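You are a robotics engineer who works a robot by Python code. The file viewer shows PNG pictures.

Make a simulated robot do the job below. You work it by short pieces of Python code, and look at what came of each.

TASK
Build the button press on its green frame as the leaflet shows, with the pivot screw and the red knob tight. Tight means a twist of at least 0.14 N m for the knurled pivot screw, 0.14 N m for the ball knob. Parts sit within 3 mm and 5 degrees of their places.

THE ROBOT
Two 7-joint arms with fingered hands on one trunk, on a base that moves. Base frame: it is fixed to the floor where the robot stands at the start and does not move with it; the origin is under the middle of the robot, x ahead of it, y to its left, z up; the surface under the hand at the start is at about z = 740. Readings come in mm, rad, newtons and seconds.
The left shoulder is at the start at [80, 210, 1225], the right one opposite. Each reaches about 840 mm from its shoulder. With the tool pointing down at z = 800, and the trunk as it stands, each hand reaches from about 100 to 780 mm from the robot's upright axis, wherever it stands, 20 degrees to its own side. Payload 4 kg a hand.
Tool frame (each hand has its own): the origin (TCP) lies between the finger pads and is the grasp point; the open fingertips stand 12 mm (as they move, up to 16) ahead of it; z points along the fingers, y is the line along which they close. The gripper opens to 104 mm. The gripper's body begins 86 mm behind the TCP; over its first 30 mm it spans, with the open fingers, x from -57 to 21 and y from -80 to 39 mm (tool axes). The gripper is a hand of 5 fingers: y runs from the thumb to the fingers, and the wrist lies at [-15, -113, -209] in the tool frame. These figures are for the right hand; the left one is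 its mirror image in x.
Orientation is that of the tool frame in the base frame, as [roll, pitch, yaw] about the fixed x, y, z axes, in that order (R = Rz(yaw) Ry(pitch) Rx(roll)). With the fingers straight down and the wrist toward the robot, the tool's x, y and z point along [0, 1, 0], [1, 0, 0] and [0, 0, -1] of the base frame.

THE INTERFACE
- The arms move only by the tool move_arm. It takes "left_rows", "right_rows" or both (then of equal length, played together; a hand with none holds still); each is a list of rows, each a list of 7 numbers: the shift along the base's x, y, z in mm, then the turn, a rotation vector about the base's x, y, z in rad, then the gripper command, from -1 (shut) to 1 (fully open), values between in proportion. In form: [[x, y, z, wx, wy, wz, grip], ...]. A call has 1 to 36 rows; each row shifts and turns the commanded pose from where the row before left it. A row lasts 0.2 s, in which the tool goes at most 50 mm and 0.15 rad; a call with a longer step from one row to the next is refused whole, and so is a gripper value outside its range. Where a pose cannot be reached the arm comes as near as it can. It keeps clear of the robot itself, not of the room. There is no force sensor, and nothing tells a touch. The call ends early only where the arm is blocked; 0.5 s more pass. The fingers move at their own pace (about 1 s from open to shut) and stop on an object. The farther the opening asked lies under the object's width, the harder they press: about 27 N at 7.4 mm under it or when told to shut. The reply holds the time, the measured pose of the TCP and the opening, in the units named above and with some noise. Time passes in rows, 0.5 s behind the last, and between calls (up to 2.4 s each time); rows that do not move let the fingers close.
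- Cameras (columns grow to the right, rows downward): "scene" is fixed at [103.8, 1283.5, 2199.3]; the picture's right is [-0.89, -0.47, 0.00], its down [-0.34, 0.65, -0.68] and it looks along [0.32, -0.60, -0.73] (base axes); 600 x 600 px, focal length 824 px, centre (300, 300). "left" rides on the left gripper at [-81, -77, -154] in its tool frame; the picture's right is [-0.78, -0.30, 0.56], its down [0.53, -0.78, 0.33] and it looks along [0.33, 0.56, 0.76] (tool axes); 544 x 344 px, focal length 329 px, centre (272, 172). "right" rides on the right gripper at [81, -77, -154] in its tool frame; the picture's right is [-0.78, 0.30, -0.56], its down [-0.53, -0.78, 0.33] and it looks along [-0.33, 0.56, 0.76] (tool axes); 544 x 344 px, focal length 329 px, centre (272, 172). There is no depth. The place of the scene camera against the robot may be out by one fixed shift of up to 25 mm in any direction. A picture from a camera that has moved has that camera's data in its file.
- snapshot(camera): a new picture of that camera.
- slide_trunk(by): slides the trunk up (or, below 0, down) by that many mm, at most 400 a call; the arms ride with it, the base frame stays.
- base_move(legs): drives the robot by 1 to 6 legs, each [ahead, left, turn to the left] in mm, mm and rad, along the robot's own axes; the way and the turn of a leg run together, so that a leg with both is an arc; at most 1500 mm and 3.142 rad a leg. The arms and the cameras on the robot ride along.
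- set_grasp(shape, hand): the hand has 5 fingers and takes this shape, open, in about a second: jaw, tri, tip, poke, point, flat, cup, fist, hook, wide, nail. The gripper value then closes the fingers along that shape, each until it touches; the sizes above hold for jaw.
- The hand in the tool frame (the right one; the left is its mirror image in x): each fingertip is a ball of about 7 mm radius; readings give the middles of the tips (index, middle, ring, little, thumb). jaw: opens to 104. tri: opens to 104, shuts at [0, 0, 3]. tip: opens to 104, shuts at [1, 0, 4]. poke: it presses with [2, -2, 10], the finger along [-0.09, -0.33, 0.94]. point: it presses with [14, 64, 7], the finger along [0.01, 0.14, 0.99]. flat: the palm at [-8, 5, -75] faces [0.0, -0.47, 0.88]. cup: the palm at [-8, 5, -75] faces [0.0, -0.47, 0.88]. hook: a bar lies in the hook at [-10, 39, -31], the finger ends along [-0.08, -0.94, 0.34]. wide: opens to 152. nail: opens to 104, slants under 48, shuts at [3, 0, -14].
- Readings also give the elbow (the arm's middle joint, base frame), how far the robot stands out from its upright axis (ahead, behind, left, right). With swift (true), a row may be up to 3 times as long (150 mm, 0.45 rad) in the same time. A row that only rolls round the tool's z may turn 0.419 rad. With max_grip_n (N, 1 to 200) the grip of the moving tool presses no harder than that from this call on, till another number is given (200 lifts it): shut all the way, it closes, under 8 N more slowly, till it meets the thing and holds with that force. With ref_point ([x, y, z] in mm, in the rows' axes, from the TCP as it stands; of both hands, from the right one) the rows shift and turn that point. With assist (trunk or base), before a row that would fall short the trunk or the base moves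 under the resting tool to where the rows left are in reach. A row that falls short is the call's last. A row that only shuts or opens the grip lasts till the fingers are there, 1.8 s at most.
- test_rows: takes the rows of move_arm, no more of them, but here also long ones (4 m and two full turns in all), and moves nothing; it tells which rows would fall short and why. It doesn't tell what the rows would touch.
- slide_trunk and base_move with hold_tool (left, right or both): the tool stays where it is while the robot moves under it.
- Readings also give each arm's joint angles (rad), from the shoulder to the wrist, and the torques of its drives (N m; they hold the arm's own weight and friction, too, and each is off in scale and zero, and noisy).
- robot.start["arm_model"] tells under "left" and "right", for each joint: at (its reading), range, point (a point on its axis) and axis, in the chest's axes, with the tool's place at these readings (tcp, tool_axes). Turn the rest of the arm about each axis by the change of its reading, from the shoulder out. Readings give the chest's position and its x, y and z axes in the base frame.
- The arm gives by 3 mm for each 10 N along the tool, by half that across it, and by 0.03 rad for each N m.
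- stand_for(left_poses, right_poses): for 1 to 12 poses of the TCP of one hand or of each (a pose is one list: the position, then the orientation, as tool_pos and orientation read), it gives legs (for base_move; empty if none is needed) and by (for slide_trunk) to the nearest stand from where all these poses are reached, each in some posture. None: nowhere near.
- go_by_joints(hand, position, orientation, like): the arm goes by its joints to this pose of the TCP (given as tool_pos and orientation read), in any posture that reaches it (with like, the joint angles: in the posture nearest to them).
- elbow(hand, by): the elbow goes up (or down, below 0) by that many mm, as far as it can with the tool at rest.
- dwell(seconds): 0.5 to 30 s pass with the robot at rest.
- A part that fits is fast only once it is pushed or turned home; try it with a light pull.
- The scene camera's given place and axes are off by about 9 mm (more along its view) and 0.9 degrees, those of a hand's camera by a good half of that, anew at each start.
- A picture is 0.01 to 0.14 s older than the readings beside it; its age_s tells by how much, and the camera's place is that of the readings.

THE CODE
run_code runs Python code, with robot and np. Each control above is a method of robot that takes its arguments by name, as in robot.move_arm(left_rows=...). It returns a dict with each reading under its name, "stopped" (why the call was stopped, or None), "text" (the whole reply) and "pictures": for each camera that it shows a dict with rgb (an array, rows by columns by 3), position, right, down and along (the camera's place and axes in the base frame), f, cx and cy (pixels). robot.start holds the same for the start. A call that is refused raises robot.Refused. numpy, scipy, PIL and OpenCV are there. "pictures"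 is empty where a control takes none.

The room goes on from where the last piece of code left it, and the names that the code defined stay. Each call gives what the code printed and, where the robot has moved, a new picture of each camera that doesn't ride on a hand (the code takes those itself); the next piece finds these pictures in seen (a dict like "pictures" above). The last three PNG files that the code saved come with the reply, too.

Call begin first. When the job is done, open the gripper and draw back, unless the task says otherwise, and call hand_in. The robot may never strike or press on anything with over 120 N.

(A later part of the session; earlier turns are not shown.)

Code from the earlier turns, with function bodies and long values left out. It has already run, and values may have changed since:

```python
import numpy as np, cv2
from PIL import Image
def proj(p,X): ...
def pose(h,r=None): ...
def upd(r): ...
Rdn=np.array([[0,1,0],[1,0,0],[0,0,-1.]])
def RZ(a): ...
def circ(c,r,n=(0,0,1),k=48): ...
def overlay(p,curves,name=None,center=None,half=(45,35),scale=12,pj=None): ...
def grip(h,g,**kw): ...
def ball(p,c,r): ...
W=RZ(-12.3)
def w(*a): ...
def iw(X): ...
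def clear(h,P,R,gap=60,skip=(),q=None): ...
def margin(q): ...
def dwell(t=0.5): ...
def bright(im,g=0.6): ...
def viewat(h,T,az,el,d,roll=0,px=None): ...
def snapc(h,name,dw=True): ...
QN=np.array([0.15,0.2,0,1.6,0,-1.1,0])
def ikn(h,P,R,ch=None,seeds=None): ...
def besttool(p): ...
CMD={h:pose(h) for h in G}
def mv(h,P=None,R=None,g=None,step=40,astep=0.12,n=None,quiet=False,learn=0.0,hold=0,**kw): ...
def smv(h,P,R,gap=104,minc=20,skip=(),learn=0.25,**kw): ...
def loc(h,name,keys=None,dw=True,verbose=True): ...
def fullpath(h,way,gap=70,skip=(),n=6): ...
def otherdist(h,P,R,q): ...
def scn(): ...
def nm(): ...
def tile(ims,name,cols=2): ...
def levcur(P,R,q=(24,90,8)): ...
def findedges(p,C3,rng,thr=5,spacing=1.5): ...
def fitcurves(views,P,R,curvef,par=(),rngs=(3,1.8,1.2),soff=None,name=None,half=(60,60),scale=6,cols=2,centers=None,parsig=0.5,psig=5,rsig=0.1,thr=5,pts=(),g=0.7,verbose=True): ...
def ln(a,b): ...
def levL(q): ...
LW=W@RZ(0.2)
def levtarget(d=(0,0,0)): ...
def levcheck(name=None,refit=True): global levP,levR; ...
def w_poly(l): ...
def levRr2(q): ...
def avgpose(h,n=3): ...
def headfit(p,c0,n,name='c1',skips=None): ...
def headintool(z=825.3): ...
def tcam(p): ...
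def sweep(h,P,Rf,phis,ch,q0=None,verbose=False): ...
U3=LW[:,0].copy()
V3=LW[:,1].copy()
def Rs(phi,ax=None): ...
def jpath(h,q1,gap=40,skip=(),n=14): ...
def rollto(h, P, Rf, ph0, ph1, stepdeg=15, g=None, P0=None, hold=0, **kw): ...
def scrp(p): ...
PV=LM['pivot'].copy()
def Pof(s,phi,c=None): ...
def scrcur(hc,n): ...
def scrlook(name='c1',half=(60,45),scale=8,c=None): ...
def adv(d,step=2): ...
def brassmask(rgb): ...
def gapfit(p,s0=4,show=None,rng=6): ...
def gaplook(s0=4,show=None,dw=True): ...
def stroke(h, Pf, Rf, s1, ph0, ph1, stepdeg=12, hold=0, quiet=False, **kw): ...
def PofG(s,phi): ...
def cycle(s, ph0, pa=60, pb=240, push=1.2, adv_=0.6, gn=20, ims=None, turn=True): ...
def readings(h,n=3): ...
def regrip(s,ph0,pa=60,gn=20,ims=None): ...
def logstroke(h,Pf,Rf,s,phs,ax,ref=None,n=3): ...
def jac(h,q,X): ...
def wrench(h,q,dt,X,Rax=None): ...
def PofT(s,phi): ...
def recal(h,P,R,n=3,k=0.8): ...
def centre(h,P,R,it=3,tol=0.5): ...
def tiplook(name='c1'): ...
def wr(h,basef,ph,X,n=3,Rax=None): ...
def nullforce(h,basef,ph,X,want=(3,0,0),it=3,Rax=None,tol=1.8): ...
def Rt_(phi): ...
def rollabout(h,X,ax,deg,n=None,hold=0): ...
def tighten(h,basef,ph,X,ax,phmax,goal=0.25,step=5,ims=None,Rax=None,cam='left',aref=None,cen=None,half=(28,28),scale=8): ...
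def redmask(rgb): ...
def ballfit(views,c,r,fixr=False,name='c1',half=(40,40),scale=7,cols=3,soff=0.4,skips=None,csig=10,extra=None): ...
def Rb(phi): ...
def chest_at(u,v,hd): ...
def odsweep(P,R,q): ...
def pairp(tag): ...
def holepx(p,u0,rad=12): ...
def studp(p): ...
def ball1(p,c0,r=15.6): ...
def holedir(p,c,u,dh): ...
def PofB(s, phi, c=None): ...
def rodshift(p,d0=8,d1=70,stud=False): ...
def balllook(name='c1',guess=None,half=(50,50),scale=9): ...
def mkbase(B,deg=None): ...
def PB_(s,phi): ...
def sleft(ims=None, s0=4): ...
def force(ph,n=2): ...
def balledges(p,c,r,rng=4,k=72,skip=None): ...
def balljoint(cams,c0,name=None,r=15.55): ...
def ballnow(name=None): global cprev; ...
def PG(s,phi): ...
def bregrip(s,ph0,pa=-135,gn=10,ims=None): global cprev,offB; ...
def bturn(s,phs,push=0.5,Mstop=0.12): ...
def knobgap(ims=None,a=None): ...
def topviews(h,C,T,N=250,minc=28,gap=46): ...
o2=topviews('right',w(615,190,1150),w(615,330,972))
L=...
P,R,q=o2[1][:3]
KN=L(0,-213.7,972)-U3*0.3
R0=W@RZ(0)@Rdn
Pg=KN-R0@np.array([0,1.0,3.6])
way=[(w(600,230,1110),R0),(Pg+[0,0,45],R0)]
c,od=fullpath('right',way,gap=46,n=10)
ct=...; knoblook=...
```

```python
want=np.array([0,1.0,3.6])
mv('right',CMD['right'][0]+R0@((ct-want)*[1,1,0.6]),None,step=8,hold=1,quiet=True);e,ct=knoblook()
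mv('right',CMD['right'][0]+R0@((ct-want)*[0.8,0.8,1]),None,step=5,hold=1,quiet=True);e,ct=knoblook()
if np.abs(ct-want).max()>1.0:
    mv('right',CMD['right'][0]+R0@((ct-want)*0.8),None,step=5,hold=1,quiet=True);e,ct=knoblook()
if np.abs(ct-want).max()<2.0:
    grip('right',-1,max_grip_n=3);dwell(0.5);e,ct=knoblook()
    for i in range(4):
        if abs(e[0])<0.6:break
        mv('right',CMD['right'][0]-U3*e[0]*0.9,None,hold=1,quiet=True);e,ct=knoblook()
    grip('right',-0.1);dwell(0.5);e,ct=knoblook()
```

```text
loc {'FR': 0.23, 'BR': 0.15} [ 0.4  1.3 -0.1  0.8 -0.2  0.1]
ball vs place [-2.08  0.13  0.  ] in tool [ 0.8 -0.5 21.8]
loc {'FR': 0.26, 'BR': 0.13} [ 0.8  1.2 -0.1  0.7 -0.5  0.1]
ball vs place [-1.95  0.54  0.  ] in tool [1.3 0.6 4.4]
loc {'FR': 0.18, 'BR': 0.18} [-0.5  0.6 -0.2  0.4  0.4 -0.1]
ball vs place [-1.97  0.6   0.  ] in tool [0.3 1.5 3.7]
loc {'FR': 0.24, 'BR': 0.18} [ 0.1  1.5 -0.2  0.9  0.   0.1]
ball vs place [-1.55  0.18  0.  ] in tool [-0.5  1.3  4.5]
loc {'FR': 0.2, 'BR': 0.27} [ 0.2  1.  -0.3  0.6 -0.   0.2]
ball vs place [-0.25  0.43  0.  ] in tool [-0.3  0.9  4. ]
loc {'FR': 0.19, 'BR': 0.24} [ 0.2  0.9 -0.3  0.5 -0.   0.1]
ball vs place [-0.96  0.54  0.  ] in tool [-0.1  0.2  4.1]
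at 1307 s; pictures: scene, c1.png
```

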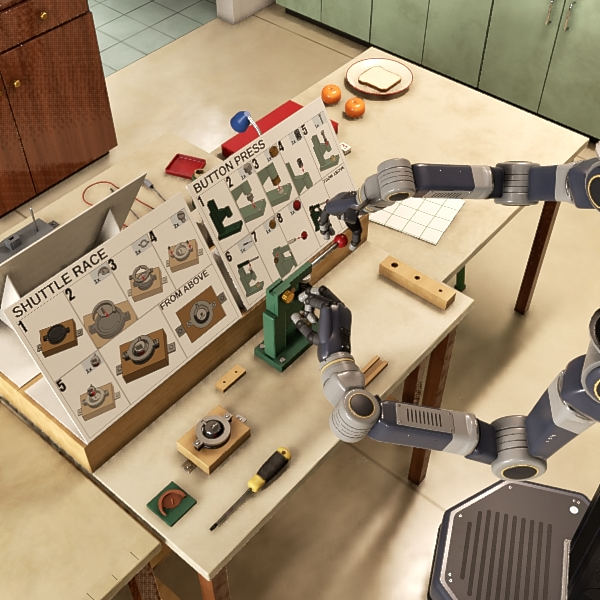

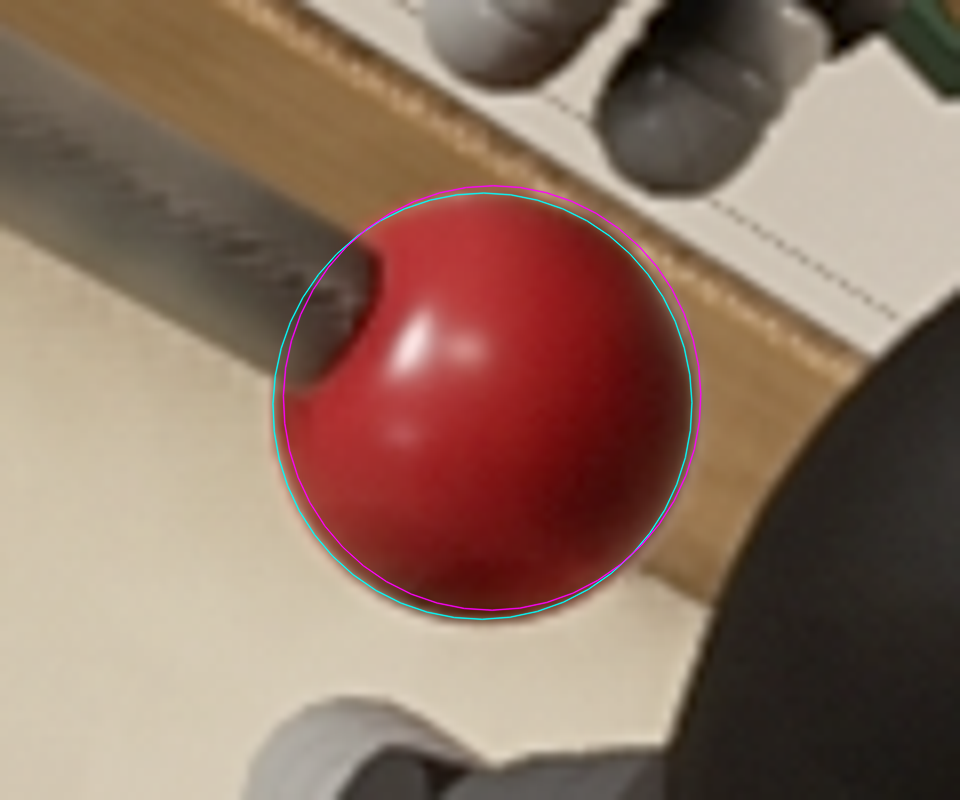

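```python
mv('right',CMD['right'][0]+[0,0,70],None,step=12,quiet=True);e,ct=knoblook('c3')
smv('right',w(480,60,1060),W@RZ(15)@Rdn,gap=46)
T=w(612,335,890)
rng=np.random.default_rng(5);out=[]
for i in range(400):
    az,el,d_,roll=rng.uniform(-10,15),rng.uniform(0,18),rng.uniform(300,360),rng.uniform(-1.8,1.9);px=(rng.uniform(400,440),rng.uniform(130,200))
    P,R=viewat('left',T,az,el,d_,roll,px)
    if clear('left',P,R,20)[0]<45:continue
    q,e1,e2=ikn('left',P,R,seeds=[QN])
    if e1>1 or e2>0.01 or margin(q)<0.25:continue
    c=clear('left',P,R,20,q=q);od=otherdist('left',P,R,q)
    if c[0]>45 and od>60:out.append((P,R,q,(az,el,d_,roll),c,od,px))
out.sort(key=lambda v:abs(v[3][3]-1.0)+v[3][1]/30)
for i,v in enumerate(out[:6]):print(i,np.round(v[3],1),iw(v[0]).round(),v[2].round(2),v[4],round(v[5]),np.round(v[6]))
P,R,q=out[0][:3];c,od=fullpath('left',[(P,R)],gap=20,n=10)
if c>40 and od>50 and smv('left',P,R,gap=20,astep=0.1):
    f1=snapc('left',nm());Image.fromarray(bright(f1['rgb'],0.75)).resize((1632,1032),Image.BICUBIC).save('c1.png')
```

```text
loc {'FR': 0.19, 'BR': 0.28} [-0.2 -0.1 -0.3 -0.1  0.3  0. ]
ball vs place [-0.75  0.28  0.  ] in tool [-0.8  1.2 73.6]
right [ 478.5   62.4 1059.7] err [-1.5  2.4 -0.3] [ 8. -7.  3.] gap 47.1 q [ 1.52  0.86 -1.15  2.2   0.8  -1.67  0.41]
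0 [  6.6   0.9 302.7   1. ] [496. 421. 932.] [-0.08  0.12 -0.23  1.26 -0.78  0.51  0.33] (73.4, 'screw') 295 [402. 171.]
1 [  0.5   0.7 307.8   0.9] [479. 411. 940.] [-0.13  0.04 -0.27  1.28 -0.29  0.52 -0.09] (90.8, 'screw') 290 [427. 190.]
2 [  1.4   2.7 316.8   0.9] [471. 425. 929.] [-0.12  0.   -0.27  1.38 -0.36  0.35  0.  ] (98.1, 'screw') 300 [415. 154.]
3 [ 13.5   2.  314.8   1.1] [491. 432. 960.] [-0.06  0.15 -0.12  1.25  2.14 -0.76 -2.67] (79.8, 'screw') 300 [437. 191.]
4 [  2.8   2.3 321.2   1.1] [470. 410. 956.] [-0.11  0.   -0.26  1.41 -0.64  0.45  0.08] (100.0, 'screw') 280 [429. 185.]
5 [  8.    4.1 321.7   1.1] [479. 431. 948.] [-0.05  0.06 -0.21  1.4  -1.02  0.48  0.54] (89.0, 'screw') 300 [417. 166.]
fullpath (73.4, 'screw') other 295 margin 0.27 [-0.61  0.12  0.37  1.26  2.21 -0.56 -2.73]
left [500.3 419.7 934.5] err [ 4.5 -1.2  2.2] [-7.  1.  3.] gap 18.9 q [-0.61  0.12  0.37  1.27  2.22 -0.54 -2.73]
at 1313 s; pictures: scene, c3.png, c1.png
```

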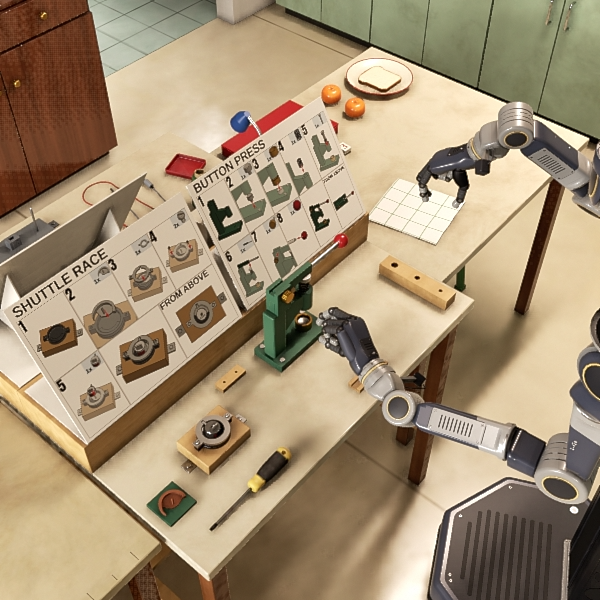

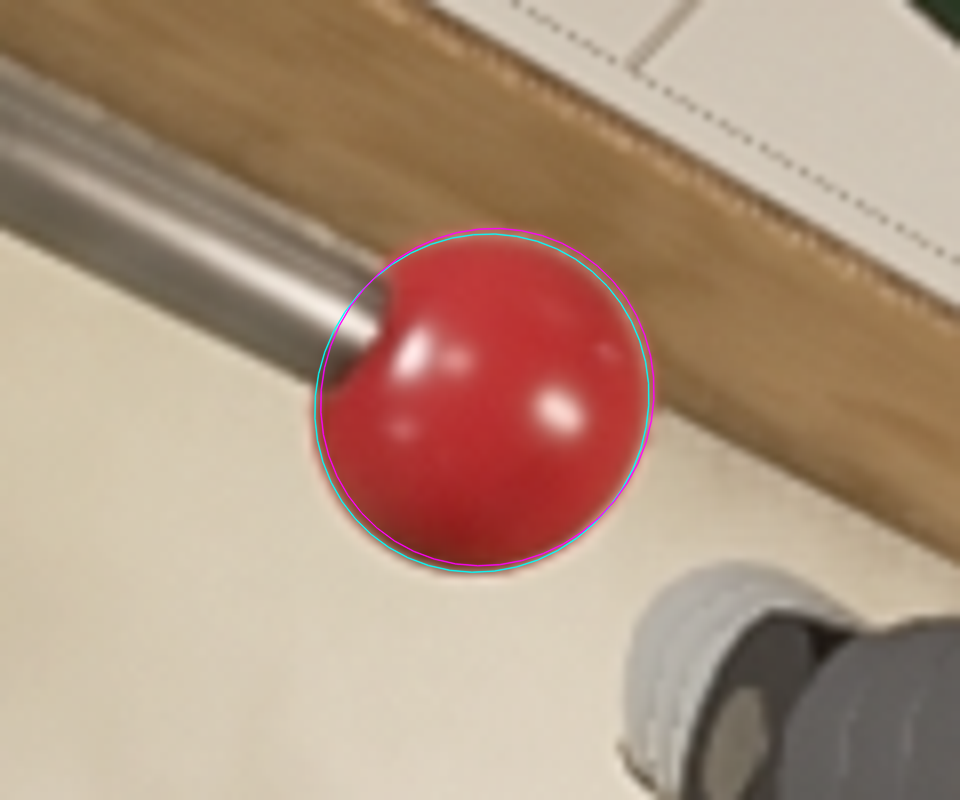

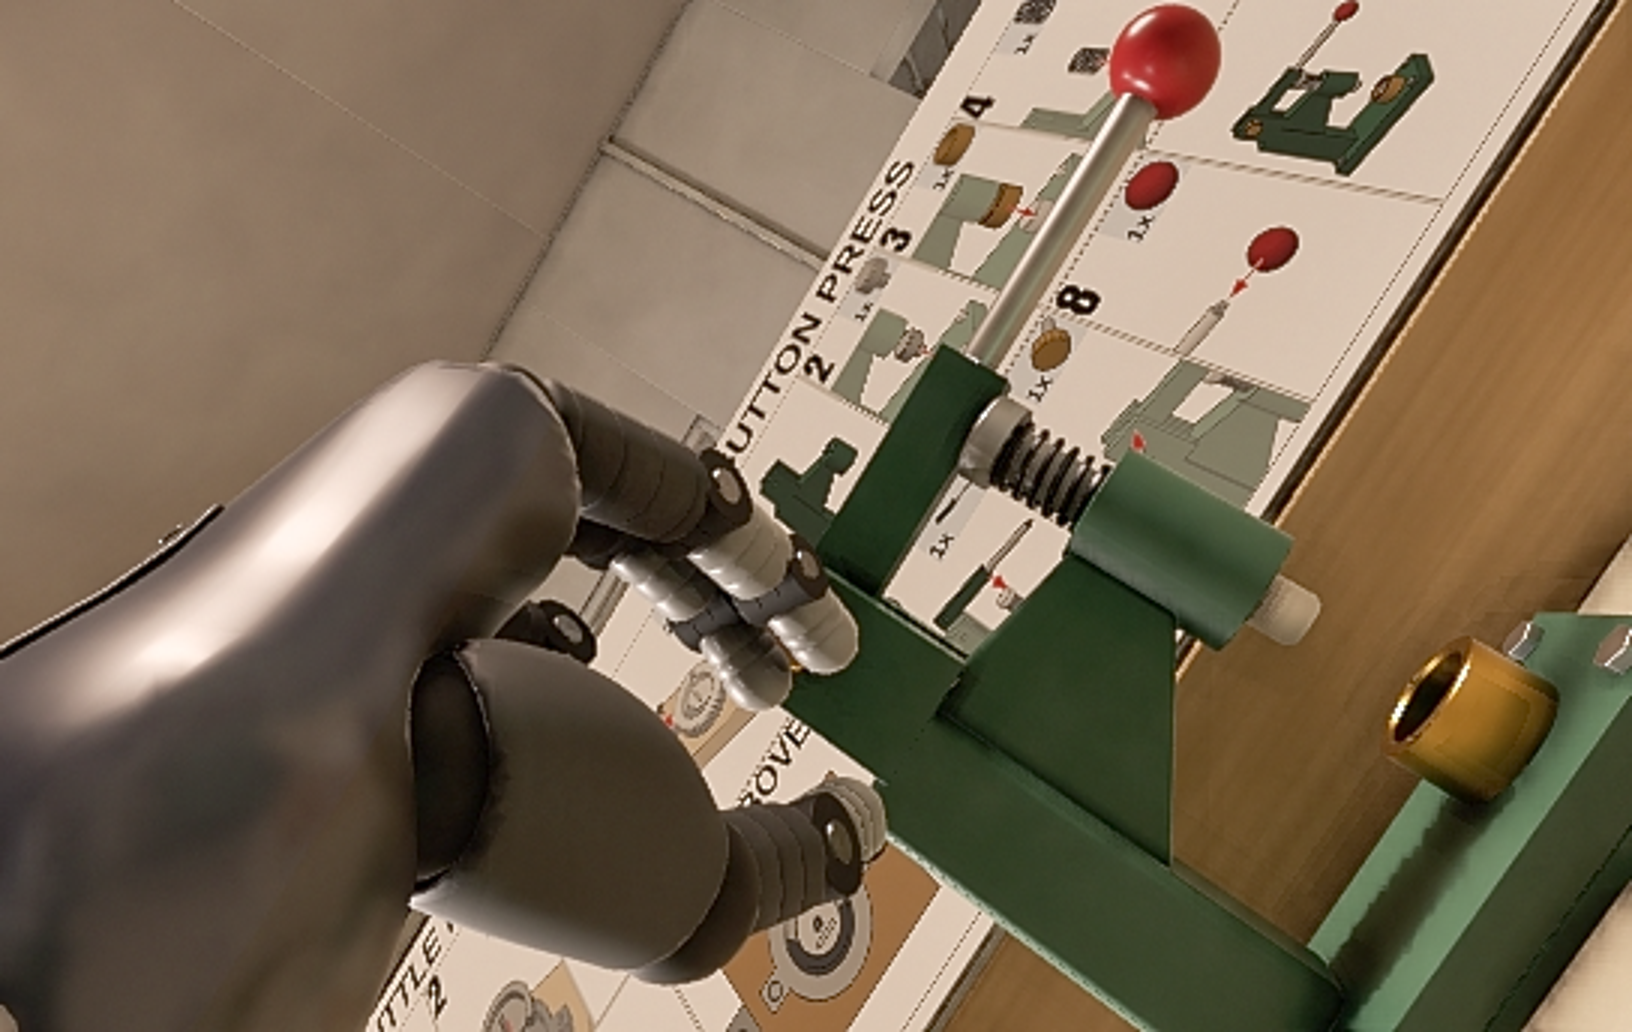

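```python
f1=loc('left',nm());G0=w(615,347.1,0)
tile([overlay(dict(f1,rgb=bright(f1['rgb'],0.7)),cv,center=proj(f1,G0+[0,0,z]),half=(45,45),scale=9) for cv,z in (([circ(G0+[0,0,799.4],17.5),circ(G0+[0,0,821],17.5)],810),([circ(G0+[0,0,959.5],14),circ(G0+[0,0,919],18.5)],940))],'c1')
P,R=CMD['left'];smv('left',w(400,520,1020),R,gap=20)
grip('left',1,max_grip_n=200);grip('right',1,max_grip_n=200)
upd(robot.base_move(legs=[[-120.,55.,0.]]));CMD['left']=pose('left');CMD['right']=pose('right');print(iw(pose('left')[0]),iw(pose('right')[0]))
s=scn();s0=robot.start['pictures']['scene']['rgb']
tile([cv2.resize(s0,(950,950),interpolation=cv2.INTER_CUBIC),cv2.resize(s['rgb'],(950,950),interpolation=cv2.INTER_CUBIC)],'c2')
```

```text
no landmarks
left [ 399.4  518.8 1021.8] err [-0.6 -1.2  1.8] [-4.  2. -1.] gap 18.9 q [-0.4  -0.09  0.52  1.74  1.75 -0.78 -2.06]
[ 266.643  516.253 1021.1  ] [ 346.185   60.845 1057.5  ]
at 1327 s; pictures: scene, c1.png, c2.png
```

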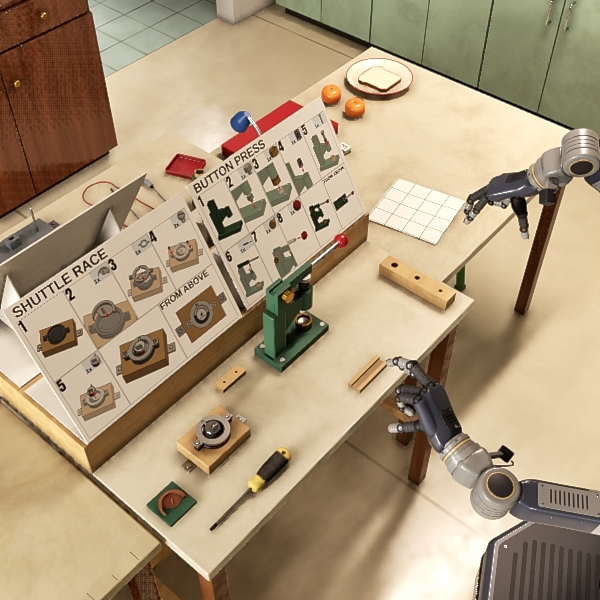

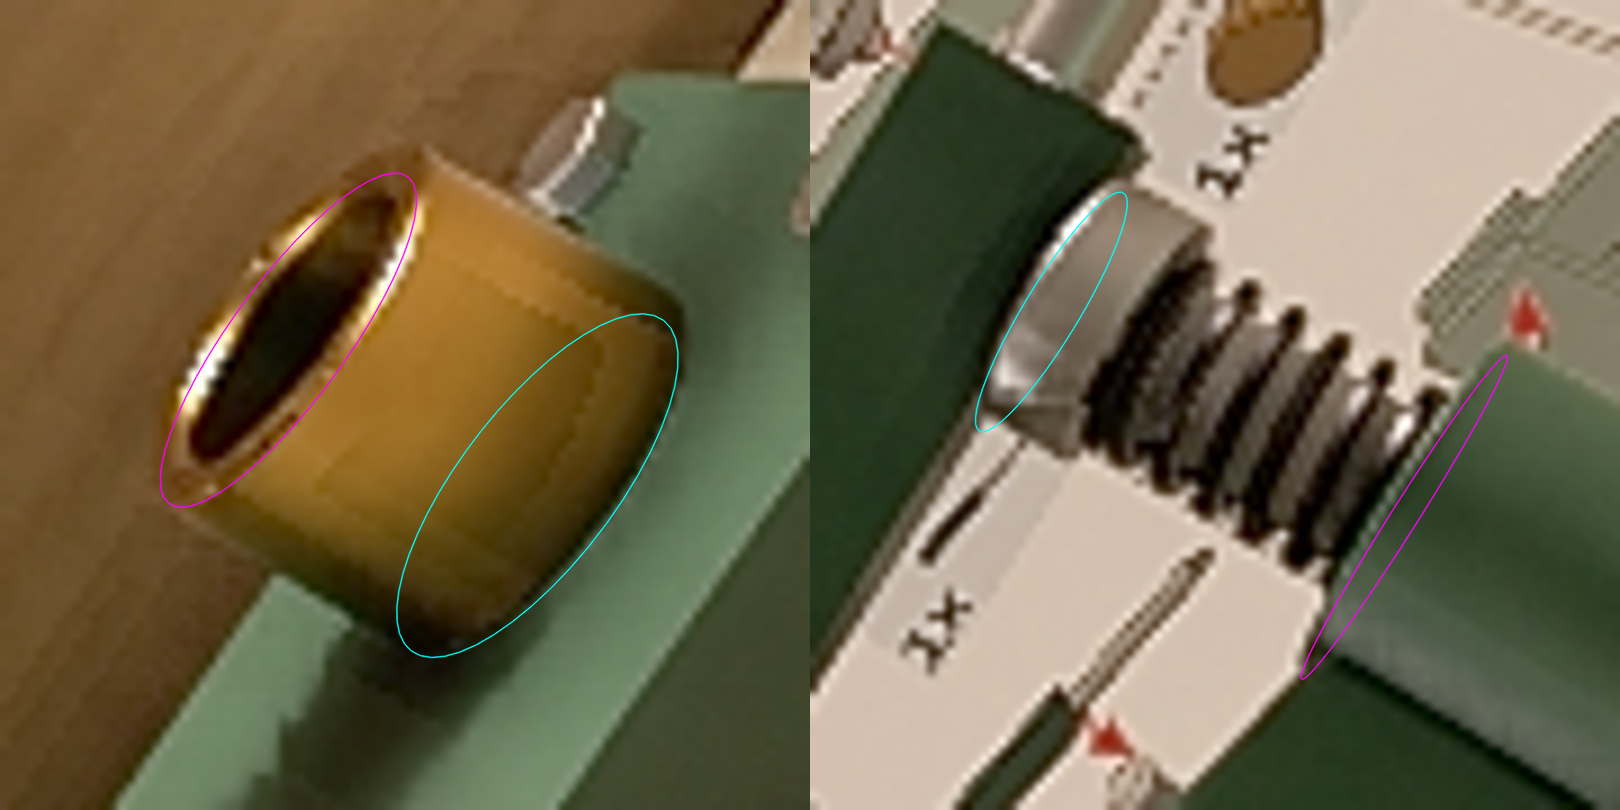

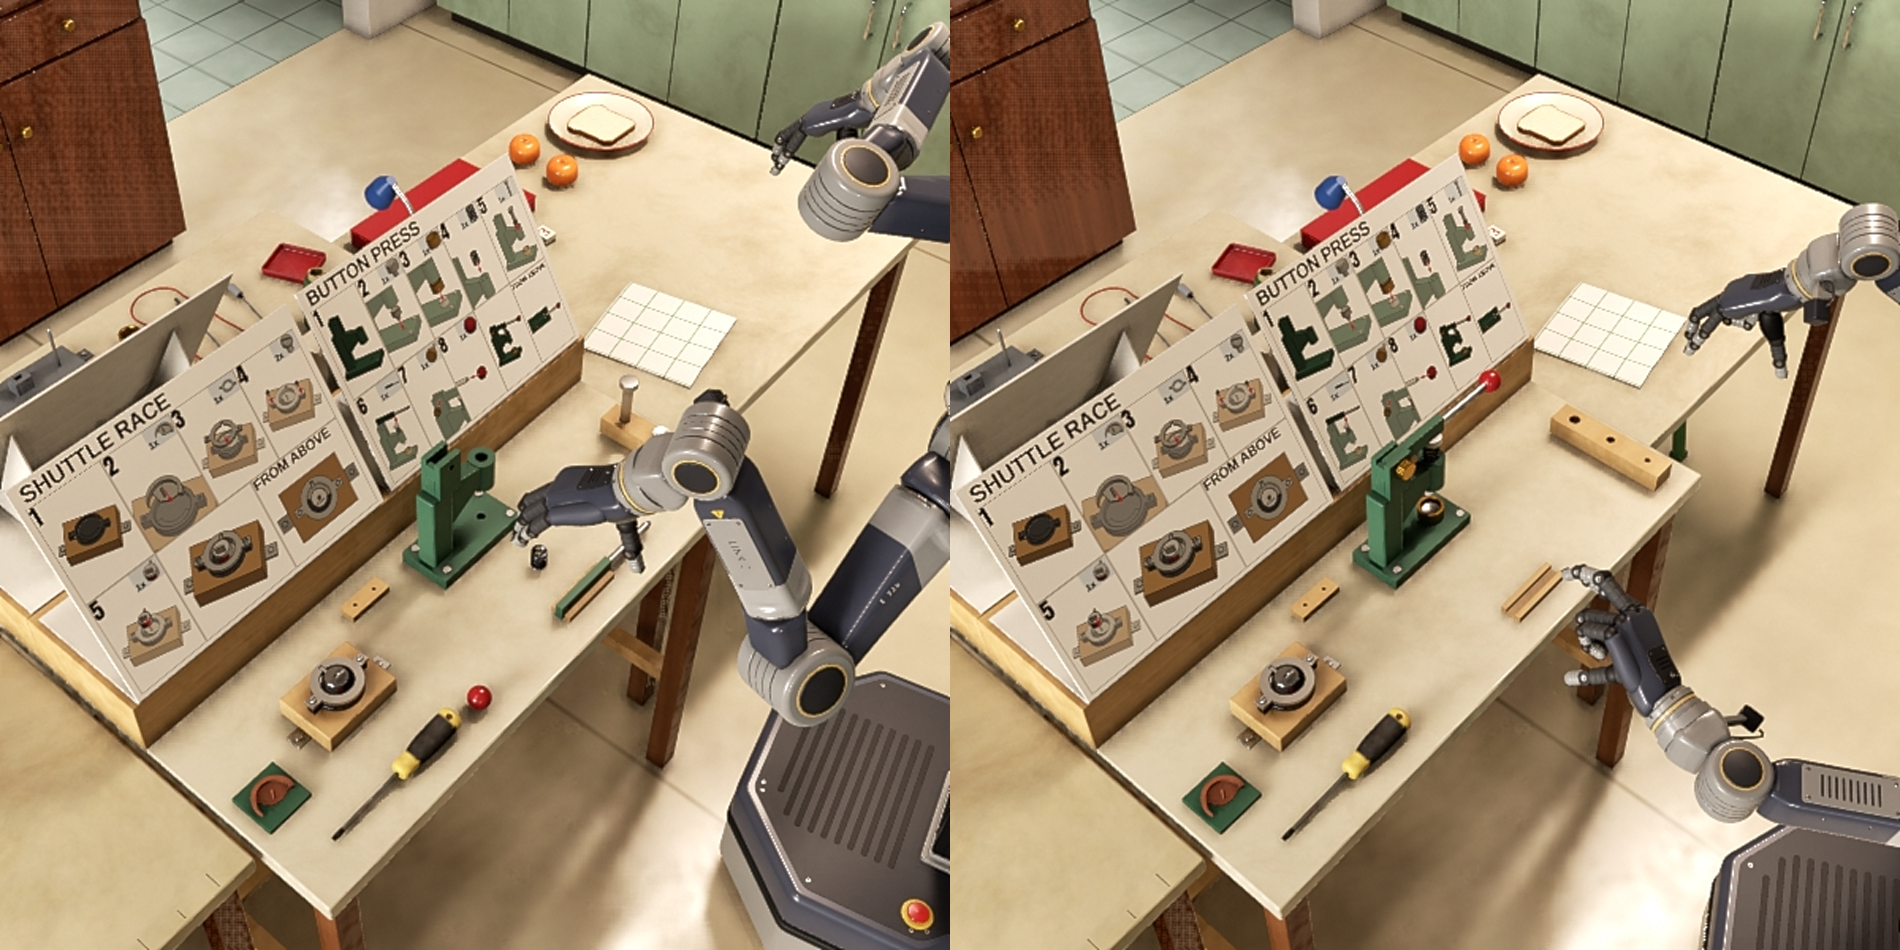

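Request:
hand_in()

```text
Handed in.
```

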